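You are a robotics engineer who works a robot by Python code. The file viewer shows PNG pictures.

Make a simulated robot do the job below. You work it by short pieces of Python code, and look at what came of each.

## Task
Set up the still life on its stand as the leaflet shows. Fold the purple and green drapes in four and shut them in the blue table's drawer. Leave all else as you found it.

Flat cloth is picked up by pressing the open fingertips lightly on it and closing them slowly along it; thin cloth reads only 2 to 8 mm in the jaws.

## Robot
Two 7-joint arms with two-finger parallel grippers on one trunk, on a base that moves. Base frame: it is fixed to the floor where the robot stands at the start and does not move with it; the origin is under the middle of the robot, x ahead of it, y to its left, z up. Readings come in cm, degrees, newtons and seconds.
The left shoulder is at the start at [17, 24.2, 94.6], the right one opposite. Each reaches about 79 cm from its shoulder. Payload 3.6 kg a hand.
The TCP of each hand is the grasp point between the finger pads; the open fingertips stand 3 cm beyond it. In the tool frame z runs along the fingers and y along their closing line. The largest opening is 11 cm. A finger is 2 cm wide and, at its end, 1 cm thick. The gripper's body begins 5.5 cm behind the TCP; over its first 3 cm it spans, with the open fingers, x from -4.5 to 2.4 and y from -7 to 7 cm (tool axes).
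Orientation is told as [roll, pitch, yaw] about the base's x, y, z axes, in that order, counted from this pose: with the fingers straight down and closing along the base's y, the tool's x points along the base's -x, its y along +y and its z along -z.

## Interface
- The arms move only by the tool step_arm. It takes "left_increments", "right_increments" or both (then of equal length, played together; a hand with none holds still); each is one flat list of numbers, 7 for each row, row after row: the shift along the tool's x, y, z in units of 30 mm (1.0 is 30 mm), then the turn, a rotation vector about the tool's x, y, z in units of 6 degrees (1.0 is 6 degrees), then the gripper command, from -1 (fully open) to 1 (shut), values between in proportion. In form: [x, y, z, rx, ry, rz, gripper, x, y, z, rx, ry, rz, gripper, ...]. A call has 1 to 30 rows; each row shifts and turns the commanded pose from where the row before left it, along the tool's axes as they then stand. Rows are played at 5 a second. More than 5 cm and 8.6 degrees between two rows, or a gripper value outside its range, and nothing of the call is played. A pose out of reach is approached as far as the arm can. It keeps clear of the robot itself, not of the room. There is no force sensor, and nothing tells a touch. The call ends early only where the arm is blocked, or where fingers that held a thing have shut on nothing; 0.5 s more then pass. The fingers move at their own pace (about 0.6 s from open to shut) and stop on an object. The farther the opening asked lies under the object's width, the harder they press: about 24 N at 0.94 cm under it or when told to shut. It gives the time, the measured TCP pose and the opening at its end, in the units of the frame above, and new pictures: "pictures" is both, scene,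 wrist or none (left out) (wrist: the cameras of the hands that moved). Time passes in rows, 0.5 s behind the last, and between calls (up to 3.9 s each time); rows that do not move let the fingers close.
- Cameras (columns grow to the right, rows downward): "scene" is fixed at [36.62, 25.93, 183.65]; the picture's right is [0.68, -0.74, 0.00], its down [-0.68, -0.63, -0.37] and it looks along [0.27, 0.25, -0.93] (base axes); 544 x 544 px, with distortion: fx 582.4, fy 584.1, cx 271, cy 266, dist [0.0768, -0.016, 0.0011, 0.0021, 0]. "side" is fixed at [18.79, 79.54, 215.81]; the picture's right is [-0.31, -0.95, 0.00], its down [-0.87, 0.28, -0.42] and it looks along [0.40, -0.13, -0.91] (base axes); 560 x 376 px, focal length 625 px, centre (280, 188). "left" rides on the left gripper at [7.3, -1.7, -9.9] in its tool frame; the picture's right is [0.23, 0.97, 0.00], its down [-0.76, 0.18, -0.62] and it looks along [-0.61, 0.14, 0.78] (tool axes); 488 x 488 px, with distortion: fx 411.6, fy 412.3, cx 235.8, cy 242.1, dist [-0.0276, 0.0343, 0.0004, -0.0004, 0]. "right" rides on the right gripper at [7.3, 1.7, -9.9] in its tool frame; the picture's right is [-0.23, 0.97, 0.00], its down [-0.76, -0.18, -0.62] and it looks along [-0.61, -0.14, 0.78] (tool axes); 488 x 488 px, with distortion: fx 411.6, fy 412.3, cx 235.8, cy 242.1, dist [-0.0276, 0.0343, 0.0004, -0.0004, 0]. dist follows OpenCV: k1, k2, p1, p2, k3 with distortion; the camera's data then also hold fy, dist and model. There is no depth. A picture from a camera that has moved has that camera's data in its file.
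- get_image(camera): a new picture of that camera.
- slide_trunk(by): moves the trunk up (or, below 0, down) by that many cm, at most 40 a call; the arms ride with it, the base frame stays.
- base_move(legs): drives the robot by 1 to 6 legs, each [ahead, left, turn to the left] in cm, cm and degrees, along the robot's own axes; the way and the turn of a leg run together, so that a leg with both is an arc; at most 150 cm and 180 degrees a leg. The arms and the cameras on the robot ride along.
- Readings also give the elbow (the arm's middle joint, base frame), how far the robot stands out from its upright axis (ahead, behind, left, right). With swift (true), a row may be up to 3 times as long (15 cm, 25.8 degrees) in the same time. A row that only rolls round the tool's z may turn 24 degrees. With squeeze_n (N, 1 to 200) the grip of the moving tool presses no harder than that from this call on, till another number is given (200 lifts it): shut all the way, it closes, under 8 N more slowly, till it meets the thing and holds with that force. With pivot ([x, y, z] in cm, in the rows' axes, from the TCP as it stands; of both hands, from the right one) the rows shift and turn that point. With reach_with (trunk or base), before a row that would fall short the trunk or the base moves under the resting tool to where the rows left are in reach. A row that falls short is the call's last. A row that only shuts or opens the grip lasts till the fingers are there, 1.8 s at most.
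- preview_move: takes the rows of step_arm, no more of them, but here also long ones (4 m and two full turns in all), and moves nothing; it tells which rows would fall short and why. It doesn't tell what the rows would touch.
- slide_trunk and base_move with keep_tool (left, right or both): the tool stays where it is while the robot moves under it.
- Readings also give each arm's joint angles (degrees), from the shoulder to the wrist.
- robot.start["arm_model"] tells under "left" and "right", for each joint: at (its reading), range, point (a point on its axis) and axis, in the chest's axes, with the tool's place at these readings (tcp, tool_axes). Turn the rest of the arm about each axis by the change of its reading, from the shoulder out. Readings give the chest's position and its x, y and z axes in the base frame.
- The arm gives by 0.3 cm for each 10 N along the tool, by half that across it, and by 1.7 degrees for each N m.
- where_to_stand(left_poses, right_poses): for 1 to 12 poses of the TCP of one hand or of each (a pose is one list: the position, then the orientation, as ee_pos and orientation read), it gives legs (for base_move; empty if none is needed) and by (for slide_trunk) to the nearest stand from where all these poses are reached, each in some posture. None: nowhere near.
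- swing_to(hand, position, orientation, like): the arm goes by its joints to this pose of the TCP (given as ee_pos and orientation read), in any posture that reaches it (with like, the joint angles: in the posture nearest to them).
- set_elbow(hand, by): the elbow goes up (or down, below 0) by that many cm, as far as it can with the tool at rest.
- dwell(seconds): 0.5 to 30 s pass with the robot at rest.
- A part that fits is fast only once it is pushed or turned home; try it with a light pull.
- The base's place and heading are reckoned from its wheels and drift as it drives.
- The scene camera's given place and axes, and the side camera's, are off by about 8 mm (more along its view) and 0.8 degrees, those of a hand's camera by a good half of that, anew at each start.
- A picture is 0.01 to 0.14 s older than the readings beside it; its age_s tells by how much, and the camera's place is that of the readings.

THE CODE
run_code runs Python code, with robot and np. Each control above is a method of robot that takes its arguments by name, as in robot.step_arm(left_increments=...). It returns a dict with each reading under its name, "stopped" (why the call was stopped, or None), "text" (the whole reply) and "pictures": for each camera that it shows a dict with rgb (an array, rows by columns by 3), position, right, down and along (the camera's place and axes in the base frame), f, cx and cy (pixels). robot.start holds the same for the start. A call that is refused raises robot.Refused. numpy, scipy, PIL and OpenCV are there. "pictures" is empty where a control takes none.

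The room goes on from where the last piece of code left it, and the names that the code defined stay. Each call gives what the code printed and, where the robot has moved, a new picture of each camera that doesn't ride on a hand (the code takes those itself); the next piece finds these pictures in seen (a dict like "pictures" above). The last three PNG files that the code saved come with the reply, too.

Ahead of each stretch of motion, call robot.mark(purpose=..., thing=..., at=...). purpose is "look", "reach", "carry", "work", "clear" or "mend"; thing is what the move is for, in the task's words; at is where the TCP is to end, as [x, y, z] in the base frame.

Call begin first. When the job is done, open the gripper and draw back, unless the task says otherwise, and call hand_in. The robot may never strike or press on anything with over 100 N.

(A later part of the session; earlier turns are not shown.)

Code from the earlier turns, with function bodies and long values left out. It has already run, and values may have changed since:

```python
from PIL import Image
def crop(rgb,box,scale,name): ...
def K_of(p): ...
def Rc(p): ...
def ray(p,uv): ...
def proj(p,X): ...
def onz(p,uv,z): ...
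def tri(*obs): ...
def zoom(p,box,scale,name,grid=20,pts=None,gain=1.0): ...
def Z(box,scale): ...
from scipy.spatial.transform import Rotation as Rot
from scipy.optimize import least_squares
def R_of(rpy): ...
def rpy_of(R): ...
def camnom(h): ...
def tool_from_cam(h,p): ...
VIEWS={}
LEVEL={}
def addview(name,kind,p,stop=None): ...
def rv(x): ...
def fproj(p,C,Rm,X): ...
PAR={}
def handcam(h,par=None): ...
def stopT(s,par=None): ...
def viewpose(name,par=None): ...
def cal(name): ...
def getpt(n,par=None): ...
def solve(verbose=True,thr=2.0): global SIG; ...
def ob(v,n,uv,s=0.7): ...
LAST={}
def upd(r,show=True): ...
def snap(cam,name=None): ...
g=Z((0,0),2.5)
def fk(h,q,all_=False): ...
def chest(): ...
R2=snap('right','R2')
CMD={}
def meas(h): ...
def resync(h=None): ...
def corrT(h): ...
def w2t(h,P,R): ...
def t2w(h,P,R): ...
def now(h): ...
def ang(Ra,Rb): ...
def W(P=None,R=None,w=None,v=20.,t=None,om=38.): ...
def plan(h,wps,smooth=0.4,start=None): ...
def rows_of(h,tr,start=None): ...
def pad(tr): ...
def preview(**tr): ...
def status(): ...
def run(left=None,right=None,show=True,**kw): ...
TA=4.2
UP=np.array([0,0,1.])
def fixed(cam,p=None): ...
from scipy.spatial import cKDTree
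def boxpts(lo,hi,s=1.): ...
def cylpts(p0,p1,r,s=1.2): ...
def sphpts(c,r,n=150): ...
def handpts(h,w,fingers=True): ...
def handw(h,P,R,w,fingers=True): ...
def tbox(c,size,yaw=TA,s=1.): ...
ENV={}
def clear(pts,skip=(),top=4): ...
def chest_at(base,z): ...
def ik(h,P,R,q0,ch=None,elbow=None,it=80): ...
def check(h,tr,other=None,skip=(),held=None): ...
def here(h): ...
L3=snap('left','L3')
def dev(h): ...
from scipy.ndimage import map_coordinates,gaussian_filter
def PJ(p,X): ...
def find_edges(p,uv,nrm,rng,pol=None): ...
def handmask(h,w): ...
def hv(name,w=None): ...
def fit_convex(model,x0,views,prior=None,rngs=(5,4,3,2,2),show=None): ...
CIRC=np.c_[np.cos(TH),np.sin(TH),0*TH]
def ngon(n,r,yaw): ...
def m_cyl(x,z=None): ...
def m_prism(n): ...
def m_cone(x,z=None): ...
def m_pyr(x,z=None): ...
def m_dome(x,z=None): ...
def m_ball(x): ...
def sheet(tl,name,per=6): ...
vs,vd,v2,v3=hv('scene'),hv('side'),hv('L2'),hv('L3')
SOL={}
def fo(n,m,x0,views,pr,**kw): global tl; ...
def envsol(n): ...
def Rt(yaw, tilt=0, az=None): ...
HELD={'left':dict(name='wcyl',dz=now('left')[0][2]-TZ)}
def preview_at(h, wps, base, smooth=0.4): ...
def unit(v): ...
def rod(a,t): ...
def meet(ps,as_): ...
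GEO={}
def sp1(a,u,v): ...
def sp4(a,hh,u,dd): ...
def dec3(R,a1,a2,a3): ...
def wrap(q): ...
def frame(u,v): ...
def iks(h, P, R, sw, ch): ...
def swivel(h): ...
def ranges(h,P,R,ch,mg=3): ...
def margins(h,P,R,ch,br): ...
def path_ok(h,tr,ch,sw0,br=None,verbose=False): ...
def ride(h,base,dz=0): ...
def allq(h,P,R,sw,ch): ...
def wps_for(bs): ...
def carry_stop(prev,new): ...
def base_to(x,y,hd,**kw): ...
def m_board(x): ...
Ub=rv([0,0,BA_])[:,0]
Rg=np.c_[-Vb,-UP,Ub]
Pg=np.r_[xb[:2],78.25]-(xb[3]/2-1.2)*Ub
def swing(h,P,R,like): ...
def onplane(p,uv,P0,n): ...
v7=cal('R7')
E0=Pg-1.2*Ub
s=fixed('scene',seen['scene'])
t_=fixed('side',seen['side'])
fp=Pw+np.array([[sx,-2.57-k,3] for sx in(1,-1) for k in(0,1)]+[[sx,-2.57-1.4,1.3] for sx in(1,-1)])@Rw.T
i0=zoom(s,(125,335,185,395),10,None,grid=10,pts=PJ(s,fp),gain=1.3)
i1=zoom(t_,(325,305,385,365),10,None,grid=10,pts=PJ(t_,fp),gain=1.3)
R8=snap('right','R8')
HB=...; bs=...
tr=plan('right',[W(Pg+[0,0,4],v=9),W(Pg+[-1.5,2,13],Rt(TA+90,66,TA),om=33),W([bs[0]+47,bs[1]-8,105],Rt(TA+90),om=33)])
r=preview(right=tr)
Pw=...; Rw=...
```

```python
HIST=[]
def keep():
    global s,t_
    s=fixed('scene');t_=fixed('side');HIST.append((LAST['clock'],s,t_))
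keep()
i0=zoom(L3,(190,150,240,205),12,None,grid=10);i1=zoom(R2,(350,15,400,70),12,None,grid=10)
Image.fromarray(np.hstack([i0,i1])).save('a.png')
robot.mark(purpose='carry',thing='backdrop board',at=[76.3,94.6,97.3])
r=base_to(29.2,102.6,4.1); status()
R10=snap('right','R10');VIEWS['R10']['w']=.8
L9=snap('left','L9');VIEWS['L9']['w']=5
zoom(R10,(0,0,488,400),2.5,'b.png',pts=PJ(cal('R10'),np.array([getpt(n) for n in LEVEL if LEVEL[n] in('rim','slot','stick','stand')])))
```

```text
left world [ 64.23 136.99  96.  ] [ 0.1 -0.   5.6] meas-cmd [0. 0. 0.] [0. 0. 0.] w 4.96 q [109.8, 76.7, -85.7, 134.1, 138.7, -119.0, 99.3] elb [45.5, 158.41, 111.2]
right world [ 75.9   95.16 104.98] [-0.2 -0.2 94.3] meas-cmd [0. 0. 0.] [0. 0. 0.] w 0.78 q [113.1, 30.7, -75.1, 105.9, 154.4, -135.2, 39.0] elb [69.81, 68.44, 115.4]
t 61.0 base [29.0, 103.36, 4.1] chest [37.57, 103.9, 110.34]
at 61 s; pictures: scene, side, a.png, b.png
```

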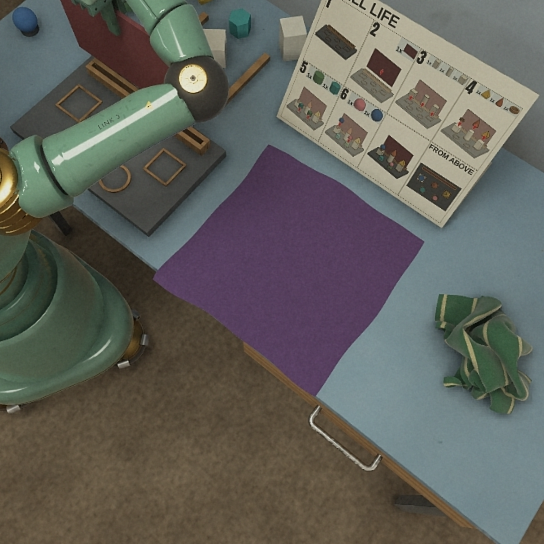

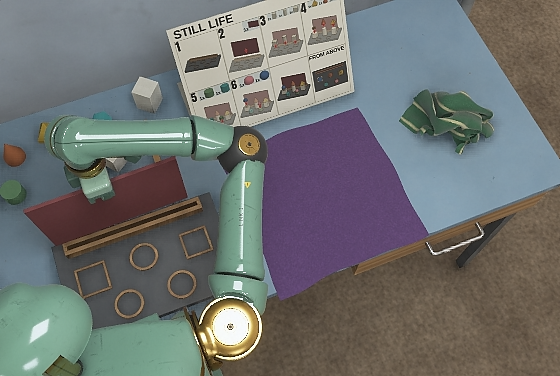

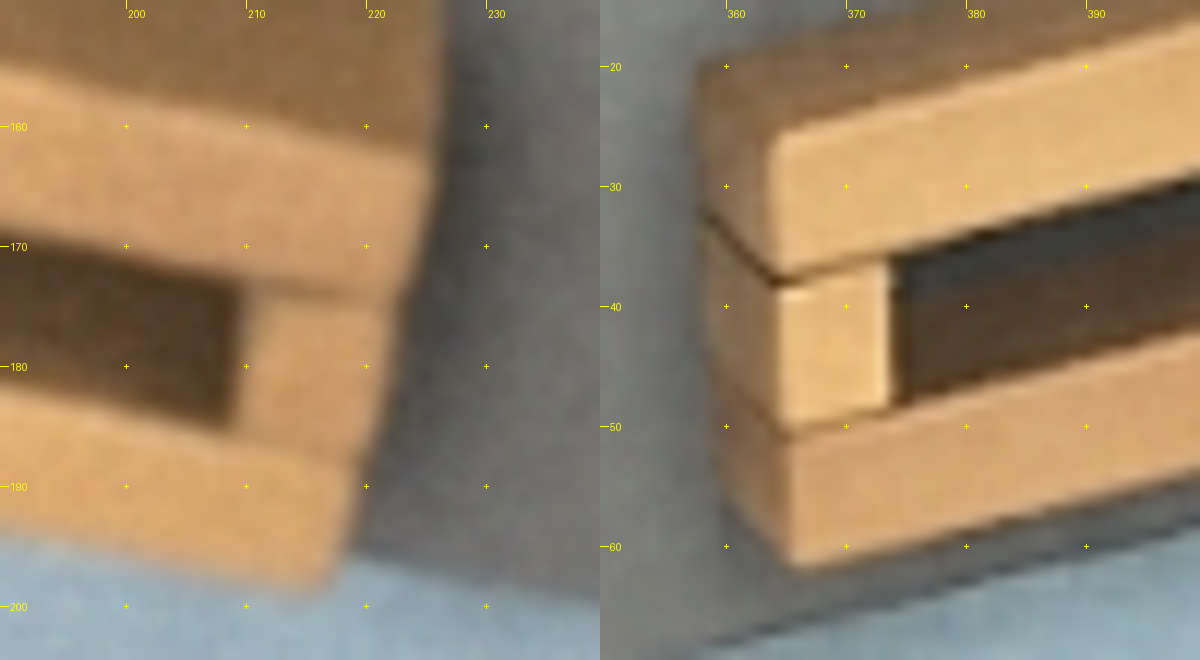

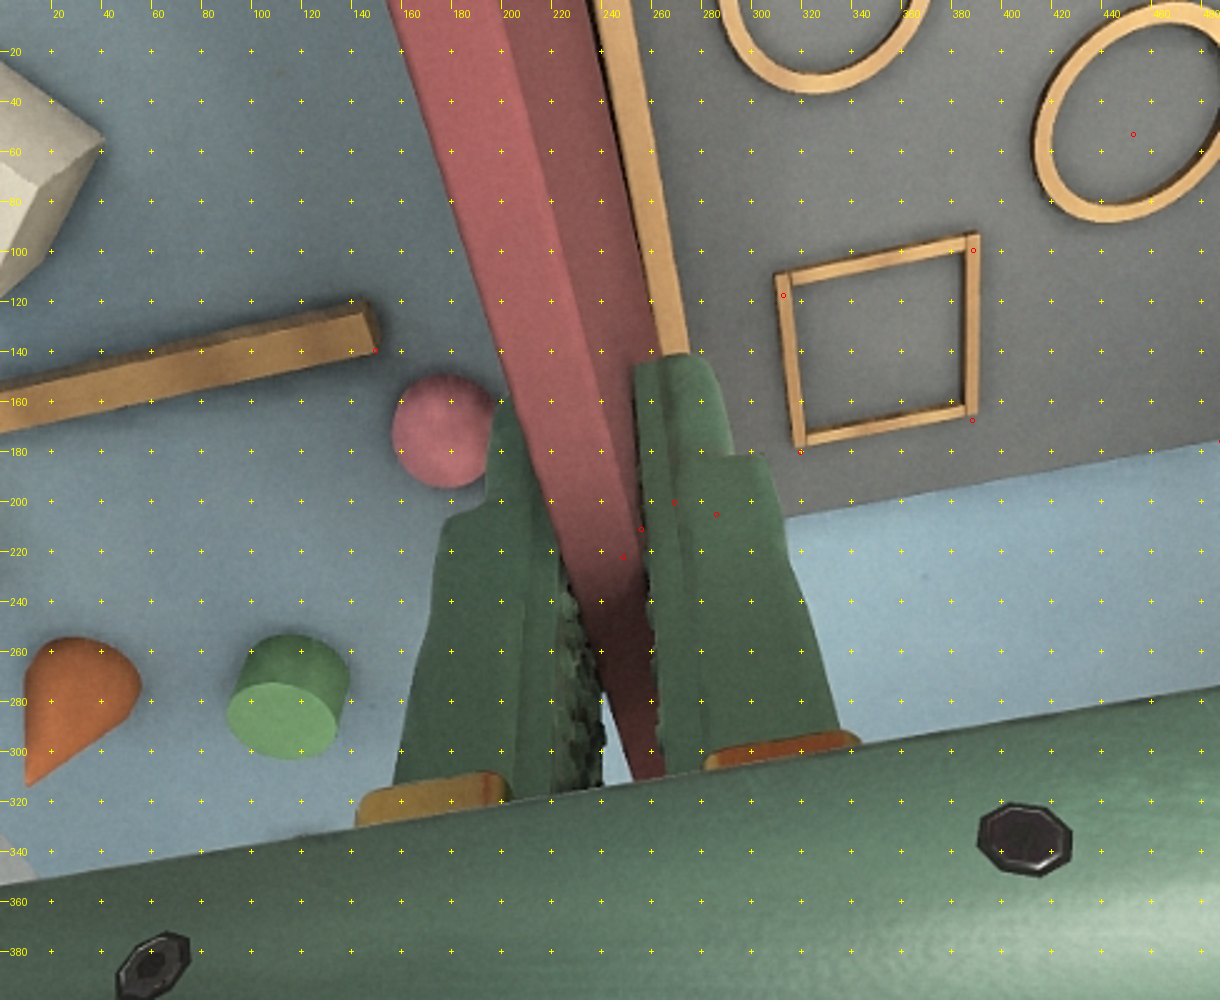

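```python
RZ=float(PAR['lv_rim'][0]);SZ=float(PAR['lv_slot'][0])
cen=lambda k:sum(getpt(k+'_%d'%i) for i in(1,2,3,4))[:2]/4
rc=sum(getpt('rail_'+k) for k in('BL','BR','FL','FR'))[:2]/4
SM=dict(yaw=np.array([3.8]),sqL=np.r_[cen('sqL'),3.27],sqR=np.r_[cen('sqR'),2.95],cirB=np.r_[getpt('cirB')[:2],3.],cirFL=np.r_[getpt('cirFL')[:2],3.],cirFR=np.r_[getpt('cirFR')[:2],3.],rail=np.r_[rc,1.03],z=np.array([RZ,SZ]))
def stand_curves(M):
    Rz=rod(UP,np.radians(M['yaw'][0])); P=[];T=[];Wd=[];nm=[]
    for k in('sqL','sqR'):
        for j in range(4):
            Rj=Rz@rod(UP,j*np.pi/2)
            for u in np.linspace(-.75,.75,9): P.append(np.r_[M[k][:2],M['z'][0]]+Rj@[M[k][2],u*M[k][2],0]);T.append(Rj[:,1]);Wd.append(.25);nm.append(k)
    for k in('cirB','cirFL','cirFR'):
        for c_ in CIRC: P.append(np.r_[M[k][:2],M['z'][0]]+M[k][2]*c_);T.append([-c_[1],c_[0],0]);Wd.append(.3);nm.append(k)
    for sg in(-1,1):
        for u in np.linspace(-14.5,14.5,30): P.append(np.r_[M['rail'][:2],M['z'][1]]+Rz@[sg*M['rail'][2],u,0]);T.append(Rz[:,1]);Wd.append(.45);nm.append('rail%d'%sg)
    return np.array(P),np.array(T),np.array(Wd),np.array(nm)
def ridges(p,rng_cm,skip=()):
    P,T,Wd,nm=stand_curves(SM); front=((P-p['position'])@p['along'])>3
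    uv=PJ(p,P);tv=PJ(p,P+.05*T)-uv;tv/=np.linalg.norm(tv,axis=1)[:,None];N=np.c_[tv[:,1],-tv[:,0]]
    pw=np.abs(((PJ(p,P+.05*np.cross(T,UP))-uv)*N).sum(1))/.05
    img=gaussian_filter(p['rgb'].astype(float),(.5,.5,0)); H,Wi=img.shape[:2]; out=[]
    org=img[...,0]-img[...,2]; sig=img[...,0]+img[...,1]-img[...,2]
    for i in range(len(P)):
        if not front[i] or nm[i] in skip or np.linalg.norm((P[i]-p['position'])/((P[i]-p['position'])@p['along']))>1.4: continue
        half=(Wd[i]+rng_cm)*pw[i]+2; ts=np.arange(-half,half+.01,.2); Q=uv[i]+ts[:,None]*N[i]
        if Q.min()<1 or Q[:,0].max()>Wi-2 or Q[:,1].max()>H-2: continue
        if p.get('mask') is not None and p['mask'][Q[:,1].astype(int),Q[:,0].astype(int)].any(): continue
        pr=map_coordinates(sig,[Q[:,1],Q[:,0]],order=1); og=map_coordinates(org,[Q[:,1],Q[:,0]],order=1)
        k=np.argmax(pr*(og>18)*np.exp(-.5*(ts/half/1.3)**2))
        if og[k]<=18: continue
        ed=[]
        for sg in(-1,1):
            seg=pr[k::sg][:int((2*Wd[i]*pw[i]+3)/.2)]
            if len(seg)<3 or seg[0]-seg.min()<20: break
            dg=-np.gradient(gaussian_filter(seg,2)); j=np.argmax(dg>0.6*dg.max())
            while j<len(dg)-1 and dg[j+1]>dg[j]: j+=1
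            if j==len(dg)-1: break
            ed.append(ts[k]+sg*j*.2)
        if len(ed)==2 and abs((ed[1]-ed[0])-2*Wd[i]*pw[i])<max(2.,.5*Wd[i]*pw[i]*1.5): out.append((i,uv[i]+N[i]*np.mean(ed),N[i],(ed[1]-ed[0])/pw[i]))
    return out
def moved(p,d_):
    q=dict(p); Rd=rv(d_[3:]); q.update(position=p['position']+d_[:3],right=Rd@p['right'],down=Rd@p['down'],along=Rd@p['along']); return q
def fit_stand(views,pri,free=False,rngs=(.7,.4,.25),skip=()):
    D=np.zeros((len(views),6)); keys=list(SM) if free else []
    for rg in rngs:
        O=[ridges(moved(p,d_),rg,skip) for p,d_ in zip(views,D)]
        O2=[(np.array([o[0] for o in oo],int),np.array([o[1] for o in oo]).reshape(-1,2),np.array([o[2] for o in oo]).reshape(-1,2)) for oo in O]
        Pfix=stand_curves(SM)[0]
        def unpack(x):
            M=dict(SM);i=D.size
            for k in keys: M[k]=x[i:i+len(SM[k])];i+=len(SM[k])
            return x[:D.size].reshape(-1,6),M
        def f(x):
            Dd,M=unpack(x);P=stand_curves(M)[0] if free else Pfix
            return np.concatenate([((PJ(moved(p,d_),P[o[0]])-o[1])*o[2]).sum(1)/.7 for p,d_,o in zip(views,Dd,O2)]+[(Dd/np.array(pri)).ravel()])
        res=least_squares(f,np.concatenate([D.ravel()]+[SM[k] for k in keys]),loss='soft_l1'); D,M=unpack(res.x); SM.update(M)
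    P,_,_,nm=stand_curves(SM)
    for p,d_,o,oo in zip(views,D,O2,O):
        e_=((PJ(moved(p,d_),P[o[0]])-o[1])*o[2]).sum(1); print('n',len(e_),'rms %.2f'%np.sqrt(np.mean(e_**2)) if len(e_) else '', d_,{str(k):(int((nm[o[0]]==k).sum()),round(float(np.median([t[3] for t in oo if nm[t[0]]==k])),2)) for k in set(nm[o[0]])})
    return D,O2
names=['scene','side','L2','L3','L8','R2','R9','R10']; vw=[hv(n) for n in names]
D,O2=fit_stand(vw,[[.03]*3+[.02]*3]*2+[[.2]*3+[.2]*3]*4+[[1,1,.25,.25,.25,.6]]*2,True)
print(SM)
q3=moved(vw[3],D[3]);q2=moved(vw[5],D[5])
SL=np.array([onz(q3,u,SM['z'][1]) for u in((209.8,173.3),(208.5,185.5))]+[onz(q2,u,SM['z'][1]) for u in((373.6,35.8),(373.7,48.5))]); print(SL,SL.mean(0),np.linalg.norm(SL[0]-SL[2]))
zoom(R10,(200,0,488,220),4,'a.png',pts=O2[-1][1])
```

```text
n 276 rms 0.09 [ 0.    0.    0.01  0.01 -0.   -0.  ] {'sqL': (36, 0.54), 'cirFR': (48, 0.54), 'rail-1': (30, 0.97), 'cirFL': (48, 0.55), 'cirB': (48, 0.54), 'sqR': (36, 0.51), 'rail1': (30, 0.9)}
n 276 rms 0.10 [-0. -0. -0. -0.  0. -0.] {'sqL': (36, 0.47), 'cirFR': (48, 0.52), 'rail-1': (30, 0.98), 'cirFL': (48, 0.55), 'cirB': (48, 0.53), 'sqR': (36, 0.49), 'rail1': (30, 0.91)}
n 69 rms 0.10 [-0.02 -0.02 -0.06  0.03  0.02 -0.01] {'cirB': (14, 0.54), 'sqL': (19, 0.49), 'rail-1': (18, 0.97), 'rail1': (18, 0.95)}
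n 51 rms 0.12 [-0.02 -0.02  0.01 -0.01  0.03  0.01] {'cirB': (9, 0.54), 'sqL': (24, 0.49), 'rail-1': (9, 0.97), 'rail1': (9, 0.95)}
n 65 rms 0.13 [ 0.03 -0.09 -0.05  0.02 -0.04  0.01] {'sqL': (3, 0.5), 'rail-1': (3, 1.01), 'cirFL': (26, 0.54), 'cirB': (29, 0.54), 'rail1': (4, 0.94)}
n 13 rms 0.12 [ 0.    0.   -0.03 -0.02  0.01  0.03] {'rail-1': (5, 0.94), 'rail1': (8, 0.94)}
n 120 rms 0.11 [ 0.19 -0.07 -0.03 -0.14  0.09  0.31] {'cirB': (38, 0.52), 'cirFR': (48, 0.52), 'cirFL': (32, 0.53), 'sqR': (2, 0.47)}
n 92 rms 0.13 [ 0.11  0.61 -0.04  0.01 -0.    0.59] {'cirB': (19, 0.51), 'sqL': (36, 0.46), 'cirFL': (28, 0.52), 'rail-1': (9, 0.96)}
{'yaw': array([3.8]), 'sqL': array([ 67.21, 105.88,   3.2 ]), 'sqR': array([68.81, 81.9 ,  2.9 ]), 'cirB': array([69.03, 93.97,  2.89]), 'cirFL': array([59.44, 99.36,  2.89]), 'cirFR': array([60.24, 87.36,  2.89]), 'rail': array([76.12, 95.5 ,  0.99]), 'z': array([80.4 , 82.35])}
[[ 74.74 109.48  82.35]
 [ 75.69 109.64  82.35]
 [ 76.7   79.2   82.35]
 [ 77.71  79.23  82.35]] [76.21 94.39 82.35] 30.348863484390925
at 61 s; pictures: a.png
```

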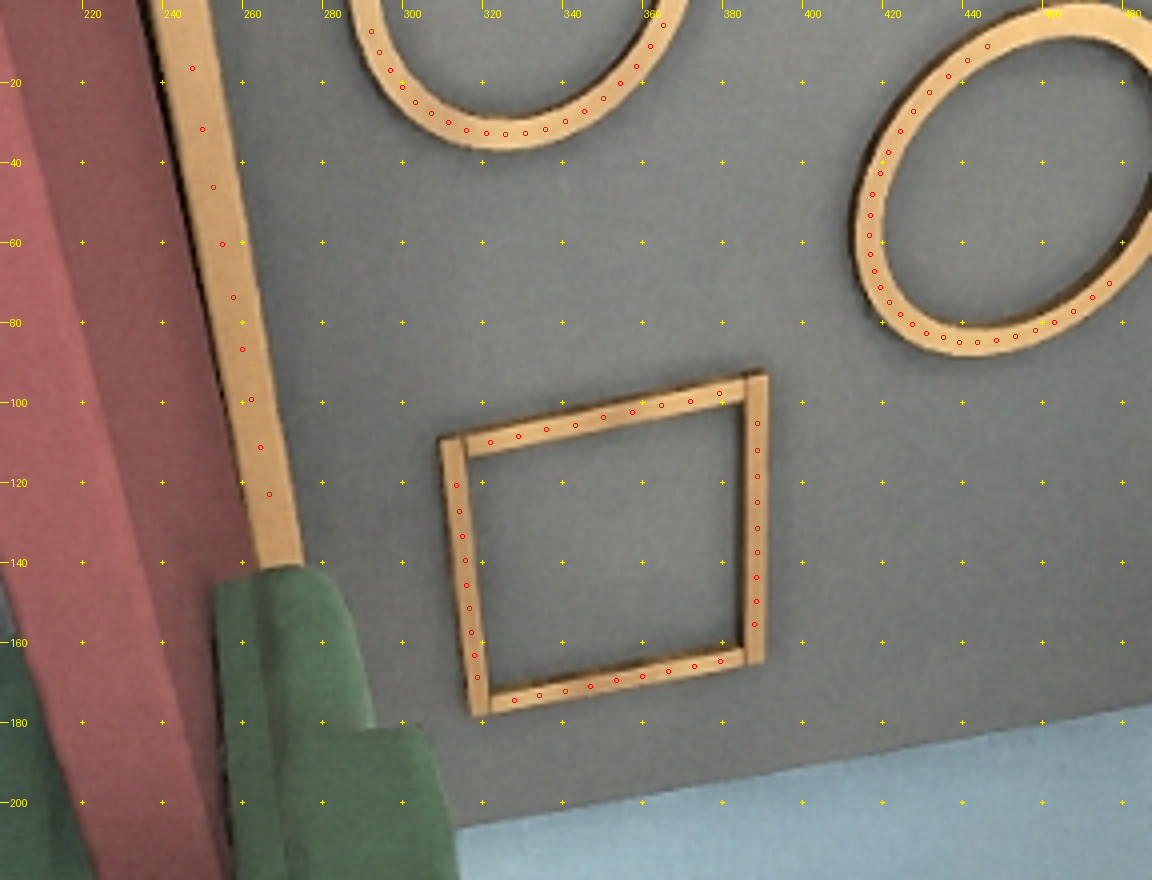

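```python
CORR={}
def tool_of_cam(h,q):
    c,Rn=handcam(h); R=Rot.from_matrix(Rc(q).T@Rn).as_matrix(); return q['position']-R@c,R
def set_corr(name,q):
    v=VIEWS[name];P,R=tool_of_cam(v['kind'],q); Rd=R@v['R'].T; CORR[v['kind']]=(Rd,P-Rd@v['P']); v['corr']=CORR[v['kind']]
set_corr('R10',moved(vw[-1],D[-1]))
Rz,t,da=corrT('left'); Rz2=rv([0,0,.59]); c_=np.array([69.,87,0])
CORR['left']=(Rz2@Rz, Rz2@(Rz@da[:3]+t-c_)+c_+[.11,.61,0])
def t2w(h,P,R): Rd,t=CORR[h]; return Rd@P+t,Rd@R
def w2t(h,P,R): Rd,t=CORR[h]; return Rd.T@(np.array(P,float)-t),Rd.T@R
NV=[100]
def look(h):
    NV[0]+=1; name='%s%d'%(h[0].upper(),NV[0]); p=snap(h,name); v=VIEWS[name]; v['w']=LAST[h+'_width']; v['corr']=CORR[h]
    return wv(name)
def wv(name):
    v=VIEWS[name];h=v['kind'];Rd,t=v['corr'];P=Rd@v['P']+t;R=Rd@v['R'];c,Rn=handcam(h);Rm=Rn@R.T
    q=dict(v['p']);q.update(position=P+R@c,right=Rm[0],down=Rm[1],along=Rm[2],mask=handmask(h,v['w']),name=name,hand=h,P=P,R=R); return q
def localize(q,pri=(1,1,.3,.15,.15,.6),rngs=(.7,.4,.25),skip=()):
    D,O=fit_stand([q],[list(pri)],rngs=rngs,skip=skip); set_corr(q['name'],moved(q,D[0])); q2=wv(q['name']); q2['ridge']=O[0][1]; return q2
def true_cmd(q):
    # take the commanded pose from the picture's noise-free pose
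    v=VIEWS[q['name']]; print('pose-cmd',v['P']-CMD[q['hand']][0],np.degrees(Rot.from_matrix(v['R']@CMD[q['hand']][1].T).as_rotvec()))
    CMD[q['hand']]=(v['P'].copy(),v['R'].copy())
q=wv('R10'); true_cmd(q); print(q['P'],rpy_of(q['R']))
SY=float(SM['yaw'][0]); Us=rv([0,0,SY])[:,0];Vs=rv([0,0,SY])[:,1]
SLOT=np.r_[SM['cirB'][:2],0]+Us*((np.r_[SM['rail'][:2]-SM['cirB'][:2],0])@Us); print(SLOT)
Rins=Rt(SY+90)
run(right=plan('right',[W(SLOT+[0,0,100.8],Rins,v=7)]))
q=localize(look('right')); true_cmd(q); print(q['P'],rpy_of(q['R'])); keep()
def m_held(x): return q['P']+(np.array([[i*14.95,j*.39,k] for i in(1,-1) for j in(1,-1) for k in(-1.2,17.62)])@rv(x[3:]).T+x[:3])@q['R'].T
zoom(q,(140,0,340,200),5,'a.png',pts=PJ(q,q['P']+np.array([[xx,yy,zz] for xx in np.linspace(-14.95,7,12) for yy,zz in((.39,17.62),(.39,-1.2),(-.39,-1.2))])@q['R'].T))
zoom(t_,(20,160,230,280),6,'b.png',pts=PJ(t_,m_held(np.zeros(6))));zoom(s,(50,0,240,170),6,'c.png',pts=PJ(s,m_held(np.zeros(6))),gain=1.3)
```

```text
pose-cmd [-0.06 -0.02  0.03] [-0.02  0.07 -0.08]
[ 75.97  95.76 105.03] [-0.11 -0.18 94.75]
[76.19 94.45  0.  ]
left world [ 63.82 137.53  96.01] [0.  0.  6.1] meas-cmd [ 0.   -0.02  0.01] [0. 0. 0.] w 4.96 q [109.8, 76.7, -85.7, 134.1, 138.8, -119.0, 99.3] elb [45.5, 158.41, 111.2]
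right world [ 76.26  94.37 100.71] [-0.1 -0.2 93.7] meas-cmd [ 0.07 -0.07 -0.09] [ 0.2 -0.1 -0.1] w 0.78 q [106.4, 33.8, -74.6, 110.0, 147.1, -132.7, 37.6] elb [69.6, 66.89, 112.1]
t 62.4 base [29.0, 103.36, 4.1] chest [37.57, 103.87, 110.34]
n 98 rms 0.13 [-0.    0.02 -0.01  0.01  0.    0.02] {'cirB': (29, 0.52), 'sqL': (36, 0.46), 'cirFL': (24, 0.52), 'rail-1': (9, 0.97)}
pose-cmd [ 0.02 -0.08 -0.04] [ 0.22  0.01 -0.09]
[ 76.2   94.39 100.74] [-0.   -0.23 93.74]
at 62 s; pictures: scene, side, a.png, b.png, c.png
```

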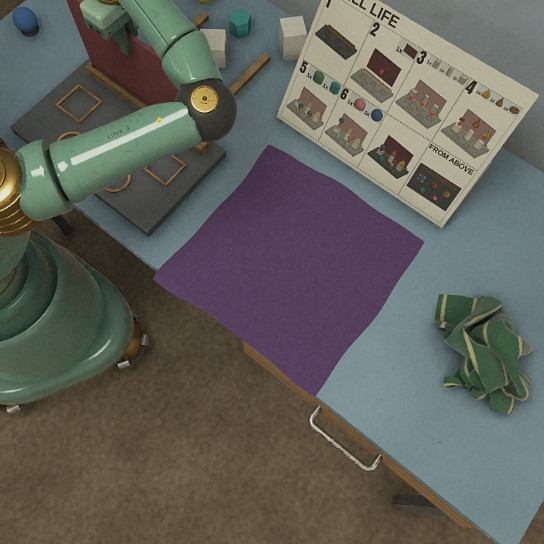

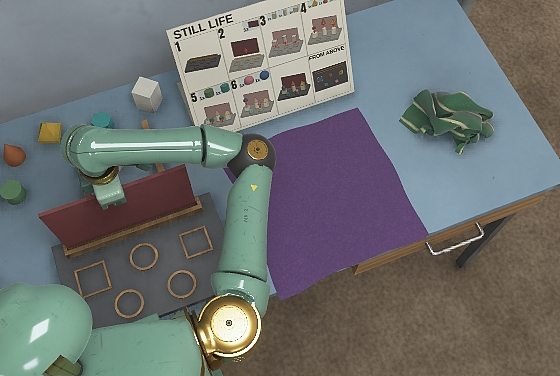

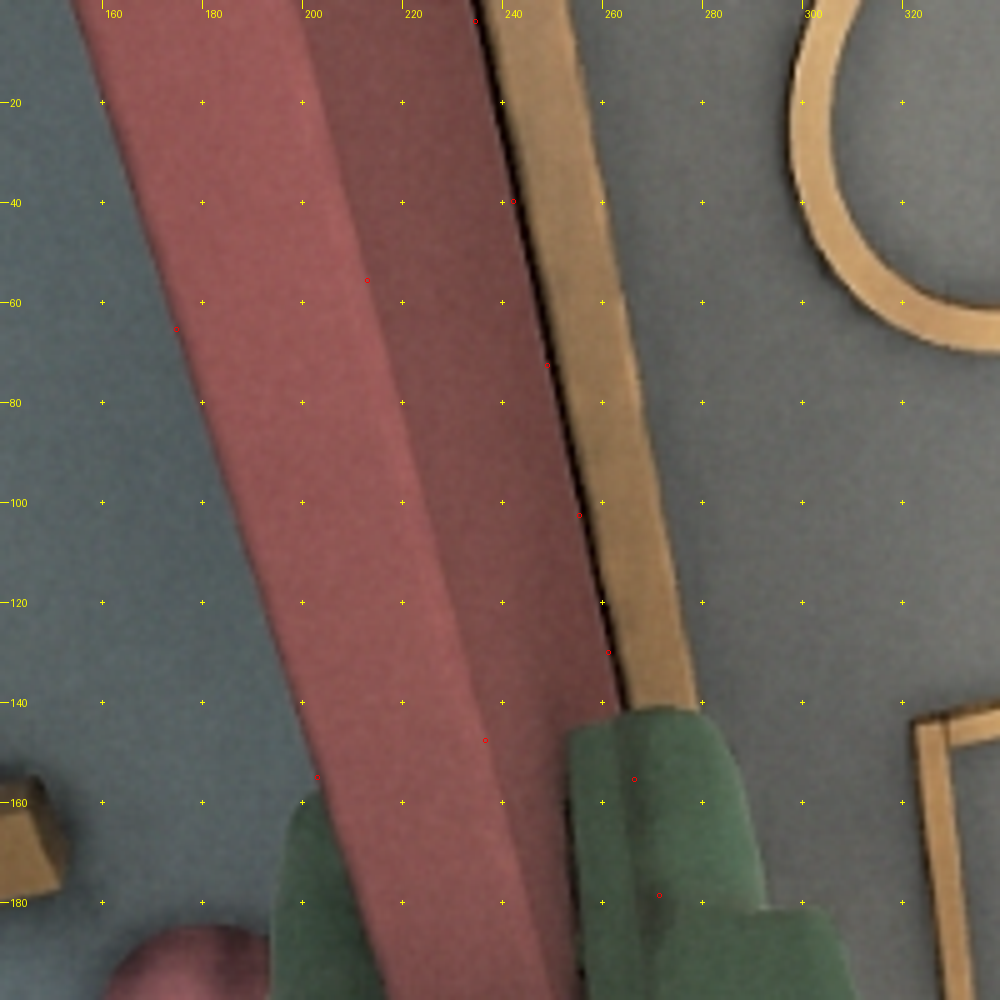

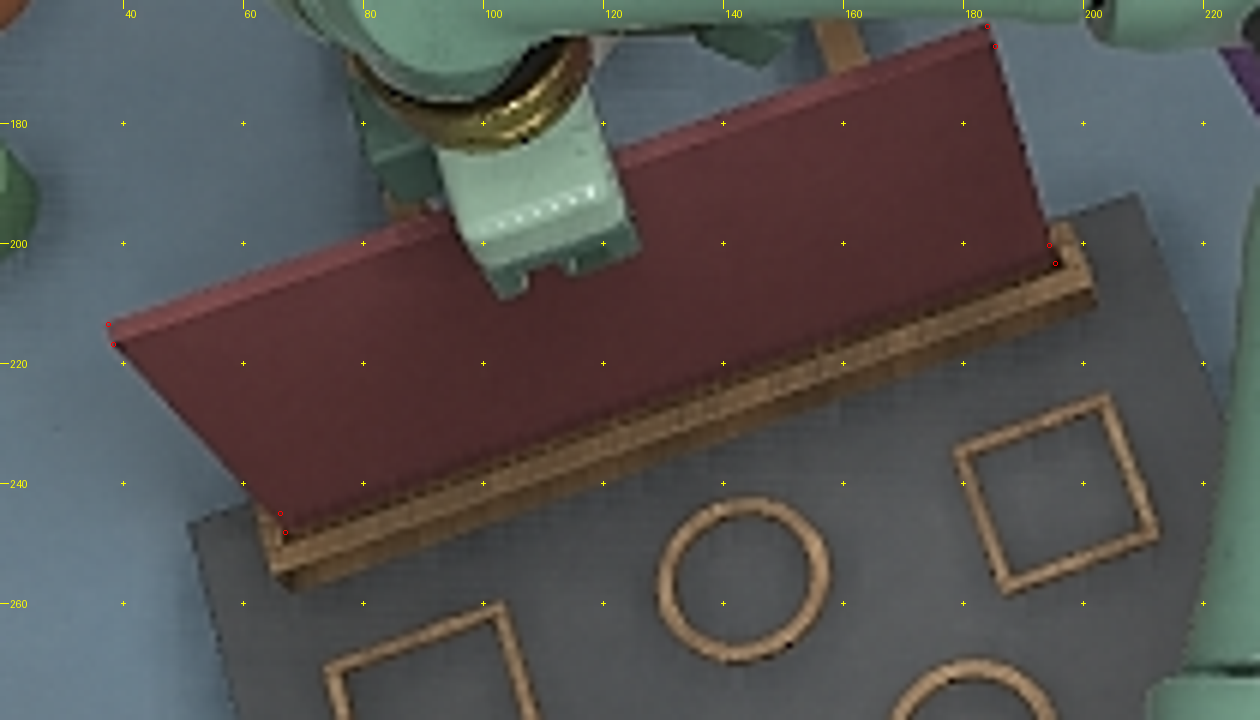

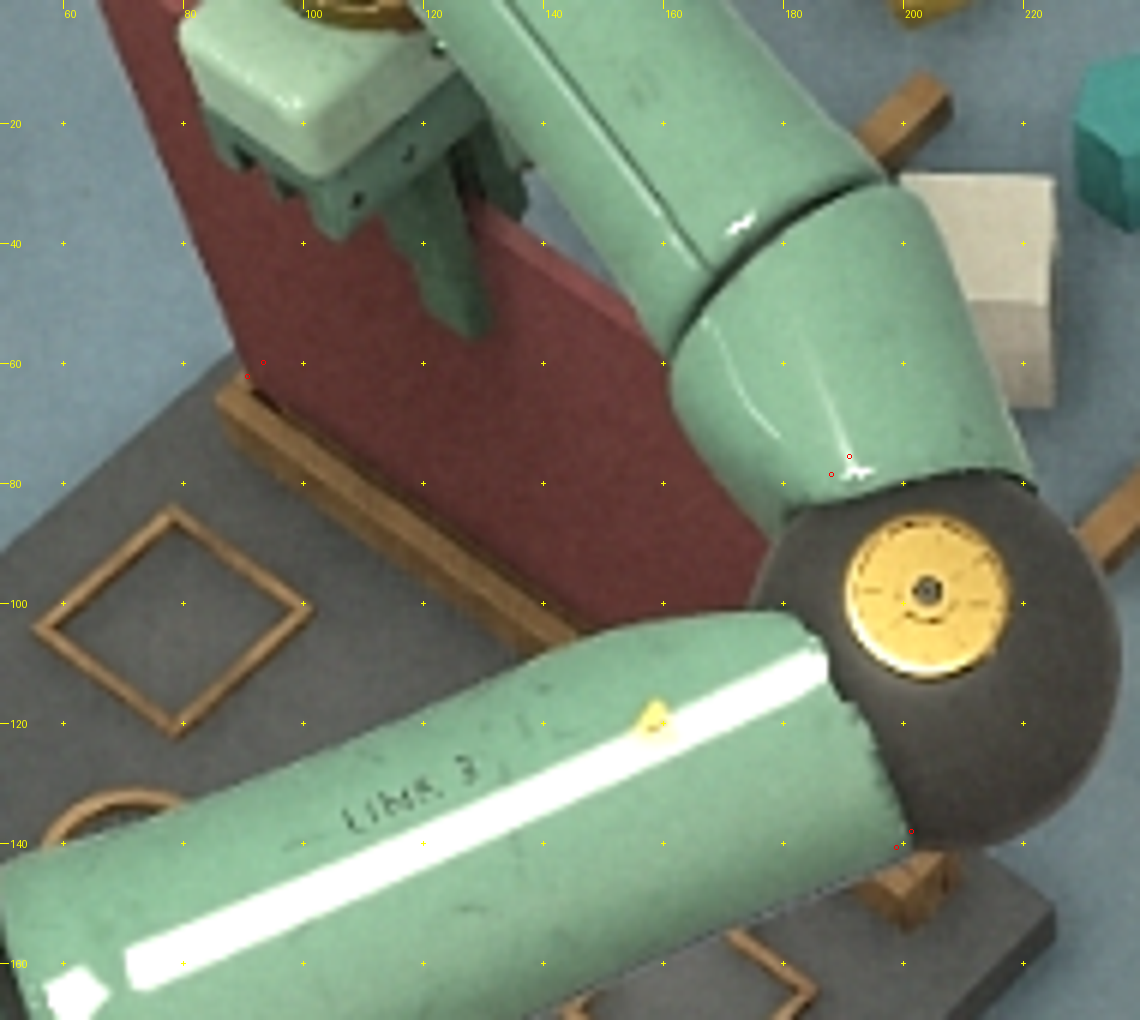

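```python
P0,R0w=now('right'); Pt=P0+Vs*0.06-Us*0.02
run(right=plan('right',[W([Pt[0],Pt[1],99.3],v=3)],smooth=.2),show=False); print(dev('right'))
if dev('right')[2]<0.2:
    run(right=plan('right',[W([Pt[0],Pt[1],97.35],v=4)],smooth=.2))
q=localize(look('right')); print(q['P'],rpy_of(q['R'])); keep()
zoom(q,(140,0,340,200),4,'a.png');zoom(t_,(20,160,230,280),5,'b.png')
```

```text
[0.1  0.03 0.05]
left world [ 63.8  137.52  96.01] [0.  0.  6.1] meas-cmd [-0.02 -0.03  0.01] [0. 0. 0.] w 4.96 q [109.7, 76.7, -85.7, 134.1, 138.7, -119.0, 99.3] elb [45.5, 158.41, 111.2]
right world [76.19 94.48 97.66] [-0.2 -0.2 93.8] meas-cmd [0.01 0.03 0.31] [-0.  -0.2  0. ] w 0.78 q [100.6, 33.9, -73.4, 111.8, 141.8, -132.2, 37.5] elb [69.61, 66.82, 109.41]
t 65.0 base [29.0, 103.36, 4.1] chest [37.53, 103.87, 110.35]
n 91 rms 0.17 [ 0.02  0.    0.01 -0.02  0.04  0.01] {'cirB': (31, 0.52), 'sqL': (36, 0.47), 'cirFL': (17, 0.52), 'rail-1': (7, 0.91)}
[76.14 94.47 97.7 ] [-0.08 -0.23 93.76]
at 65 s; pictures: scene, side, a.png, b.png
```

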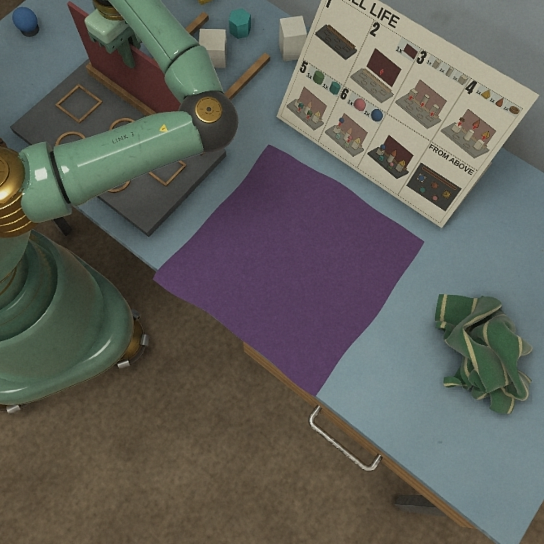

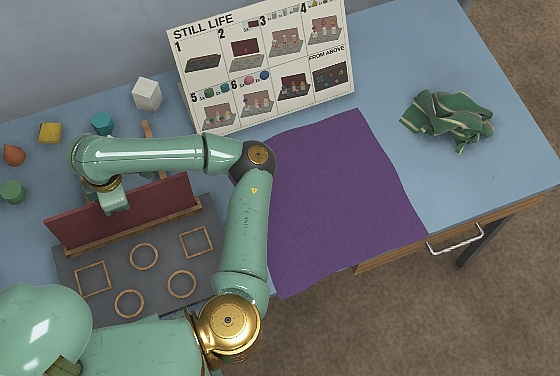

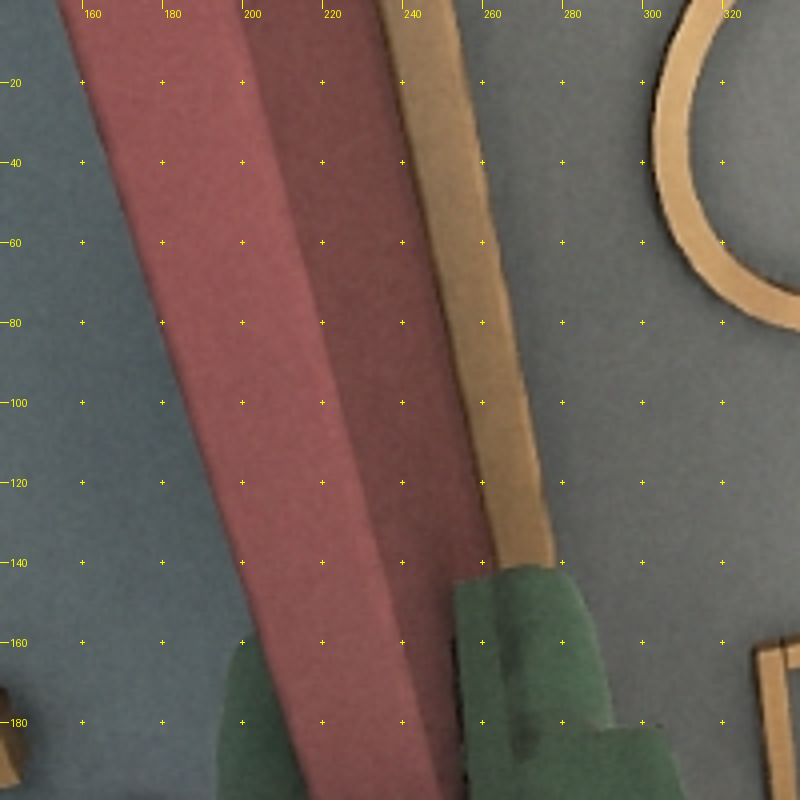

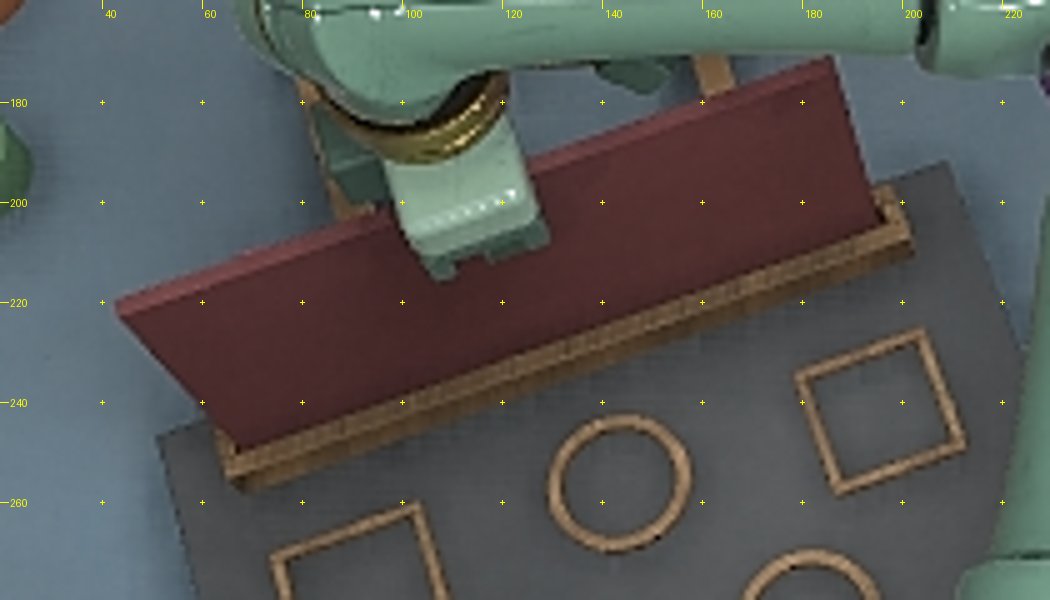

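```python
TZ=77.85; STZ=79.9
ENV['backdrop']=tbox(np.r_[SLOT[:2],STZ],[.9,30,19.05],SY)
bx,by=28.7,104.0
pts=np.array([[bx+r*np.cos(a_),by+r*np.sin(a_),z] for z in(60,77) for r in(10,14) for a_ in np.radians(np.arange(-120,40,10))])
zoom(s,(0,130,170,420),4,'a.png',pts=PJ(s,pts),gain=1.3,grid=0)
def armpts(h,q_,ch):
    P,R,pts,_=fk(h,q_,True); G=GEO[h];S_=ch[0]+ch[1]@G['S'];E=ch[0]+ch[1]@pts[3];Wr=ch[0]+ch[1]@(P+R@G['wt'])
    L=np.linspace(0,1,16)[:,None]; return np.vstack([S_+(E-S_)*L,E+(Wr-E)*L]),np.r_[np.full(14,5.2),6,6,6,6,5.5,np.full(13,4.4)]
def armclear(h,q_,ch,keys=('backdrop','leaflet')):
    c_,r_=armpts(h,q_,ch); return min((cKDTree(ENV[k]).query(c_)[0]-r_).min() for k in keys)
def opts(h,P,R,bs,z=110.3,br=None):
    ch=chest_at(bs,z); br=br or np.sign(LAST[h+'_joint angles'][5]); S_=ch[0]+ch[1]@GEO[h]['S']; out='L=%.1f'%np.linalg.norm(P+R@GEO[h]['wt']-S_)
    for sw in(-10,10,30,50,70):
        L=[(q_,m) for q_,E,m in iks(h,np.array(P,float),R,sw,ch) if np.sign(q_[5])==br]
        out+=' | %d: '%sw+('m%d c%.0f (%d,%d,%d)'%(L[0][1],armclear(h,L[0][0],ch),*L[0][0][4:]) if L else '-')
    return out
A_=[28.7,104,4.6]
for nm,h,P,R,bs in(('cube','right',[96.6,95.2,82.5],Rt(41.3,0),A_),('cube','right',[96.6,95.2,82.5],Rt(41.3,12),A_),('cube pl','right',[67.2,105.9,84.5],Rt(3.8,12),A_),('cube pl','right',[67.2,105.9,103],Rt(3.8,12),A_),
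   ('wcyl','left',[69,94,87],Rt(3.8),A_),
   ('box','right',[109.9,83.7,84],Rt(53,20),[37,104,4]),('box','right',[109.9,83.7,84],Rt(53,30),[37,100,4]),('box','right',[109.9,83.7,84],Rt(-37,25),[37,110,4]),('box pl','right',[68.8,81.9,86],Rt(3.8,25),[22,104,4])):
    print(nm,opts(h,np.array(P,float),R,bs))
```

```text
cube L=57.5 | -10: m34 c-1 (110,-104,30) | 10: m34 c2 (123,-93,25) | 30: m25 c4 (138,-83,19) | 50: m6 c6 (155,-75,11) | 70: -
cube L=54.1 | -10: m45 c-1 (102,-90,30) | 10: m44 c2 (113,-76,26) | 30: m24 c5 (127,-63,20) | 50: m5 c7 (145,-52,9) | 70: -
cube pl L=33.6 | -10: m20 c-0 (105,-121,149) | 10: m20 c6 (101,-97,144) | 30: m20 c8 (100,-74,140) | 50: m17 c8 (99,-52,136) | 70: m7 c8 (102,-31,129)
cube pl L=35.0 | -10: m5 c8 (149,-145,166) | 10: m23 c16 (138,-114,144) | 30: m23 c21 (136,-91,128) | 50: m12 c21 (141,-70,113) | 70: -
wcyl L=47.1 | -10: m12 c4 (117,-115,135) | 10: m11 c5 (122,-95,127) | 30: m8 c5 (130,-77,117) | 50: m1 c5 (142,-61,104) | 70: -
box L=56.9 | -10: m47 c-2 (111,-82,-8) | 10: m37 c-2 (126,-72,-13) | 30: m20 c-1 (143,-62,-20) | 50: - | 70: -
box L=55.3 | -10: m54 c-3 (109,-69,-8) | 10: m39 c-3 (124,-57,-14) | 30: m20 c-3 (143,-47,-24) | 50: - | 70: -
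box L=54.5 | -10: m53 c-0 (81,-95,102) | 10: m45 c3 (92,-83,102) | 30: m23 c7 (103,-70,100) | 50: m2 c9 (117,-57,96) | 70: -
box pl L=27.0 | -10: m5 c12 (83,-104,102) | 10: m5 c12 (77,-84,105) | 30: m5 c12 (71,-65,111) | 50: m4 c12 (60,-47,122) | 70: -
at 65 s; pictures: a.png
```

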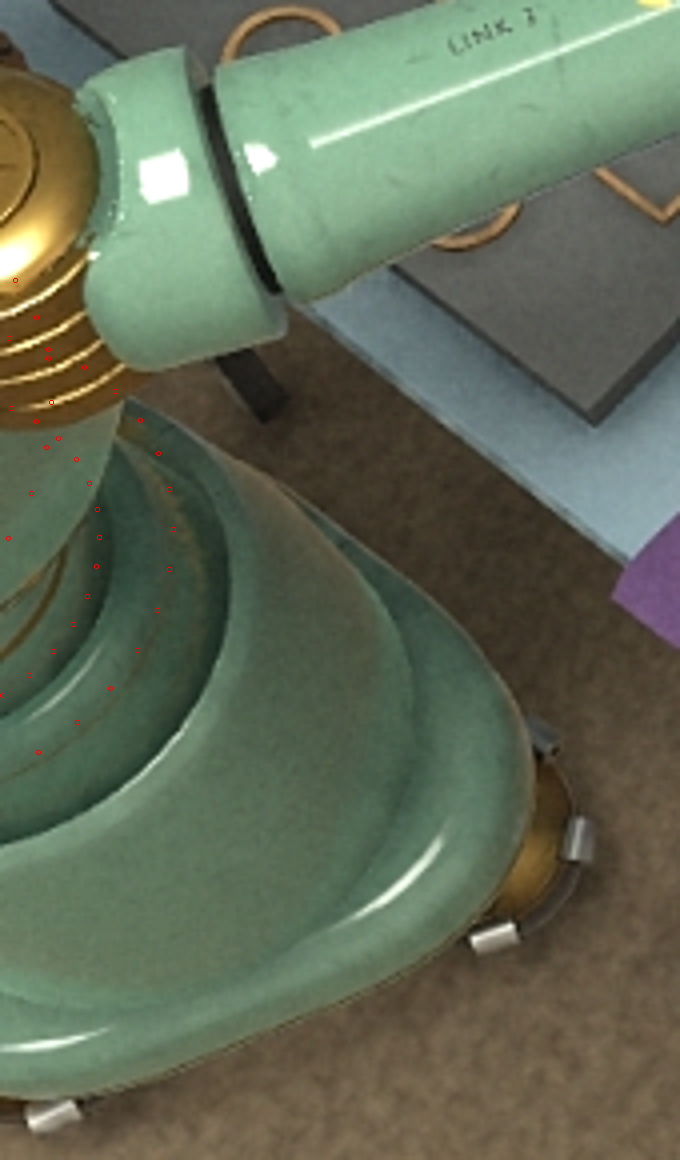

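```python
print('leg',onz(s,(66,232),0),'table left edge',onz(v2,g(1219,352),TZ),onz(v2,g(862,900),TZ))
tl=[]; v2=moved(vw[2],D[2]);v3=moved(vw[3],D[3]);v10=wv('R10');v6=hv('L6')
for n,views in(('cube',[vs,vd,v6]),('box',[vs,vd]),('hex',[vs,vd]),('pyr',[vd,v2]),('cone',[vd,v2,v10]),('green',[vd,v2,v3,v10]),('dome',[vd,vs,v2,v3,v10])):
    m,x=SOL[n]; x=x.copy(); x[3]-=.15; fo(n,m,x,views,[1,1,.2,.4]+[5 if n in('cube','box','hex','pyr') else .2]*(len(x)>4)+[.2]*(len(x)>5),rngs=(2.5,2,1.5)); envsol(n)
def toolview(name):
    v=VIEWS[name];h=v['kind'];c,Rn=handcam(h);q=dict(v['p']);q.update(position=c,right=Rn[0],down=Rn[1],along=Rn[2],mask=handmask(h,v['w'])); return q
# held thing in the tool frame: x = [x, y, z of its base centre, turn vector], shape given upright on z=0
FL=np.diag([-1.,1,-1])
def m_in(shape,R0_): return lambda x:shape@(rv(x[3:6])@R0_).T+x[:3]
tl=[]
for nm in('L8','L9'):
    tv=toolview(nm); tv['mask']=tv['mask']&(np.mgrid[:488,:488][0]>300)|(tv['mask']&((np.mgrid[:488,:488][1]>312)|(np.mgrid[:488,:488][1]<140)))
    xi,t=fit_convex(m_in(m_cyl([0,0,2.5,8.9],0),FL),[.28,0,6.7,0,0,0],[tv],[.5,.1,.2,.5,.5,.1],rngs=(5,3,2,2)); print(xi); tl+=t
sheet(tl,'a.png',2); Image.open('a.png').resize((960,480),Image.BICUBIC).save('a.png')
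```

```text
leg [ 53.01 131.39   0.  ] table left edge [ 70.73 136.94  77.85] [108.61 139.57  77.85]
cube [96.48 95.19  2.75  5.5  41.48]
box [109.79  83.65   2.45   7.33  52.33]
hex [106.04  96.08   2.19   3.88   0.85]
pyr [108.17 109.36   2.46   5.69  73.86   1.02]
cone [104.38 118.59   2.52   7.28   1.08]
green [ 94.14 119.9    2.5    3.4 ]
dome [ 83.72 107.76   2.08   0.94]
[ 0.36  0.04  6.68  0.01 -0.09  0.  ]
[ 0.36  0.04  6.67 -0.01 -0.16  0.  ]
at 65 s; pictures: a.png
```

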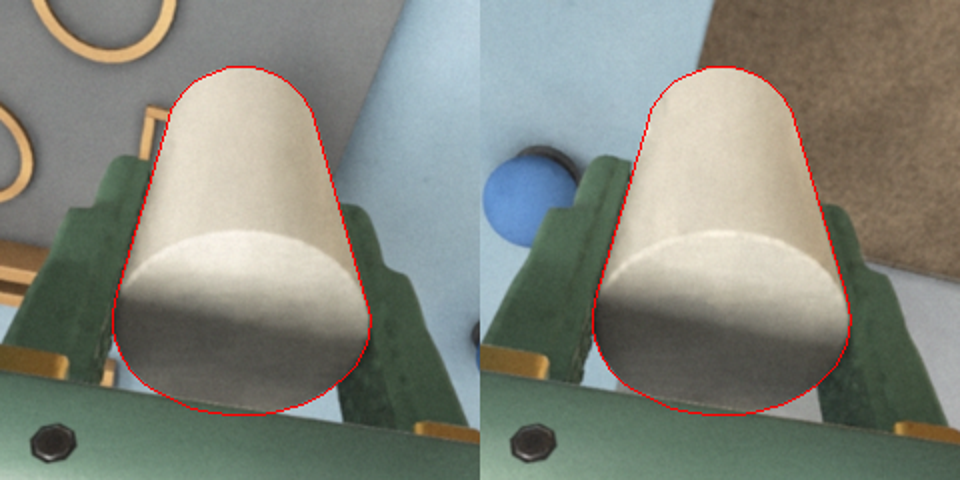

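```python
a4=Z((0,130),4); Rb=rv([0,0,4.7]); bw=t2w('right',np.r_[LAST['robot x, y, heading'][:2],0],np.eye(3))[0]; print(bw)
for uv,z in(((543,735),5),((578,838),5),((493,936),5),((52,1116),5),((535,800),14),((490,660),14),((400,570),14),((290,490),14),((480,925),14),((300,1030),14),((100,1090),14)):
    print(uv,Rb.T@(onz(s,a4(*uv),z)-bw))
def obj_pose(h,base_world,Robj):
    # TCP pose that puts the held thing's base centre there, with that orientation
    H_=HELD[h]; R=Robj@H_['R'].T; return np.array(base_world)-R@H_['p'],R
HELD['left']=dict(name='wcyl',p=np.array([.36,.04,6.68]),R=rv([0,-.1,0])@FL,shape=m_cyl([0,0,2.5,8.9],0))
def heldpts(h): H_=HELD[h]; return H_['shape']@H_['R'].T+H_['p']
def spot(k,z=None): return np.r_[SM[k][:2],STZ if z is None else z]
Pw_,Rw_=obj_pose('left',spot('cirB'),rv([0,0,SY]))
x=SOL['cube'][1]; Rcu=Rt(x[4],5); Pcu=np.array([x[0],x[1],TZ+3.7])-1.5*Rcu[:,2]
Pr,Rr=now('right')
trr=plan('right',[W(Pr+[0,0,.3],w=3.5,t=.6),W(Pr+[0,0,7],v=14),W([87,93,105],Rt(65,3),w=8.5),W(Pcu+[0,0,10],Rcu)])
st=[W(t=1.6),W([65,112,97]),W(Pw_+[0,0,3],Rw_,v=16)]
trl=plan('left',st)
check('right',trr[4:],trl[4:]);check('left',trl,trr,held=heldpts('left')); r=preview(left=trl,right=trr)
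def sim(h,tr,ch=None,q0=None):
    q_=np.array(LAST[h+'_joint angles'] if q0 is None else q0); ch=chest() if ch is None else ch; out=[]
    for P,R,w in tr: q_,er,pts=ik(h,P,R,q_,ch); out.append((q_,er,pts[3],armclear(h,q_,ch)))
    print(h,'min-norm sim: end',out[-1][0].round(),'elbow',out[-1][2],'arm clearance',np.round([o[3] for o in out],0),'err',max(o[1] for o in out).round(2)); return out
o=sim('right',trr);o=sim('left',trl)
```

```text
[ 28.7  103.28  -0.22]
(543, 735) [ 19.   -13.8    5.22]
(578, 838) [ 14.5  -21.59   5.22]
(493, 936) [  4.89 -21.62   5.22]
(52, 1116) [-24.25  -5.18   5.22]
(535, 800) [ 14.05 -19.97  14.22]
(490, 660) [20.06 -9.86 14.22]
(400, 570) [21.22  0.55 14.22]
(290, 490) [20.88 11.82 14.22]
(480, 925) [  4.75 -23.16  14.22]
(300, 1030) [ -8.45 -18.23  14.22]
(100, 1090) [-19.75 -10.16  14.22]
right 12 rows; least clearance: [(1.3, 'backdrop', 0), (6.8, 'cube', 11), (9.4, 'hex', 11), (11.0, 'box', 11), (14.7, 'rail', 0), (15.8, 'leaflet', 8)]
left 23 rows; least clearance: [(1.8, 'backdrop', 22), (3.3, 'held/stand', 22), (3.4, 'held/rail', 22), (4.2, 'held/backdrop', 22), (5.0, 'held/table', 22), (6.3, 'rail', 22)]
23 rows: every row is in reach
right min-norm sim: end [  98.   16.  -72.   55.  115. -117.   40.] elbow [ 72.2   76.43 107.86] arm clearance [10. 10. 10. 10. 11. 13. 14. 14. 14. 14. 13. 11.  8.  6.  4.  4.] err 0.0
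left min-norm sim: end [ 103.   -9.  -93.   88.  124. -106.  130.] elbow [ 68.47 122.34 109.75] arm clearance [29. 29. 29. 29. 29. 29. 29. 29. 28. 26. 23. 21. 18. 17. 15. 14. 13. 12. 10.  9.  8.  7.  7.] err 0.02
at 65 s; pictures: scene, side
```

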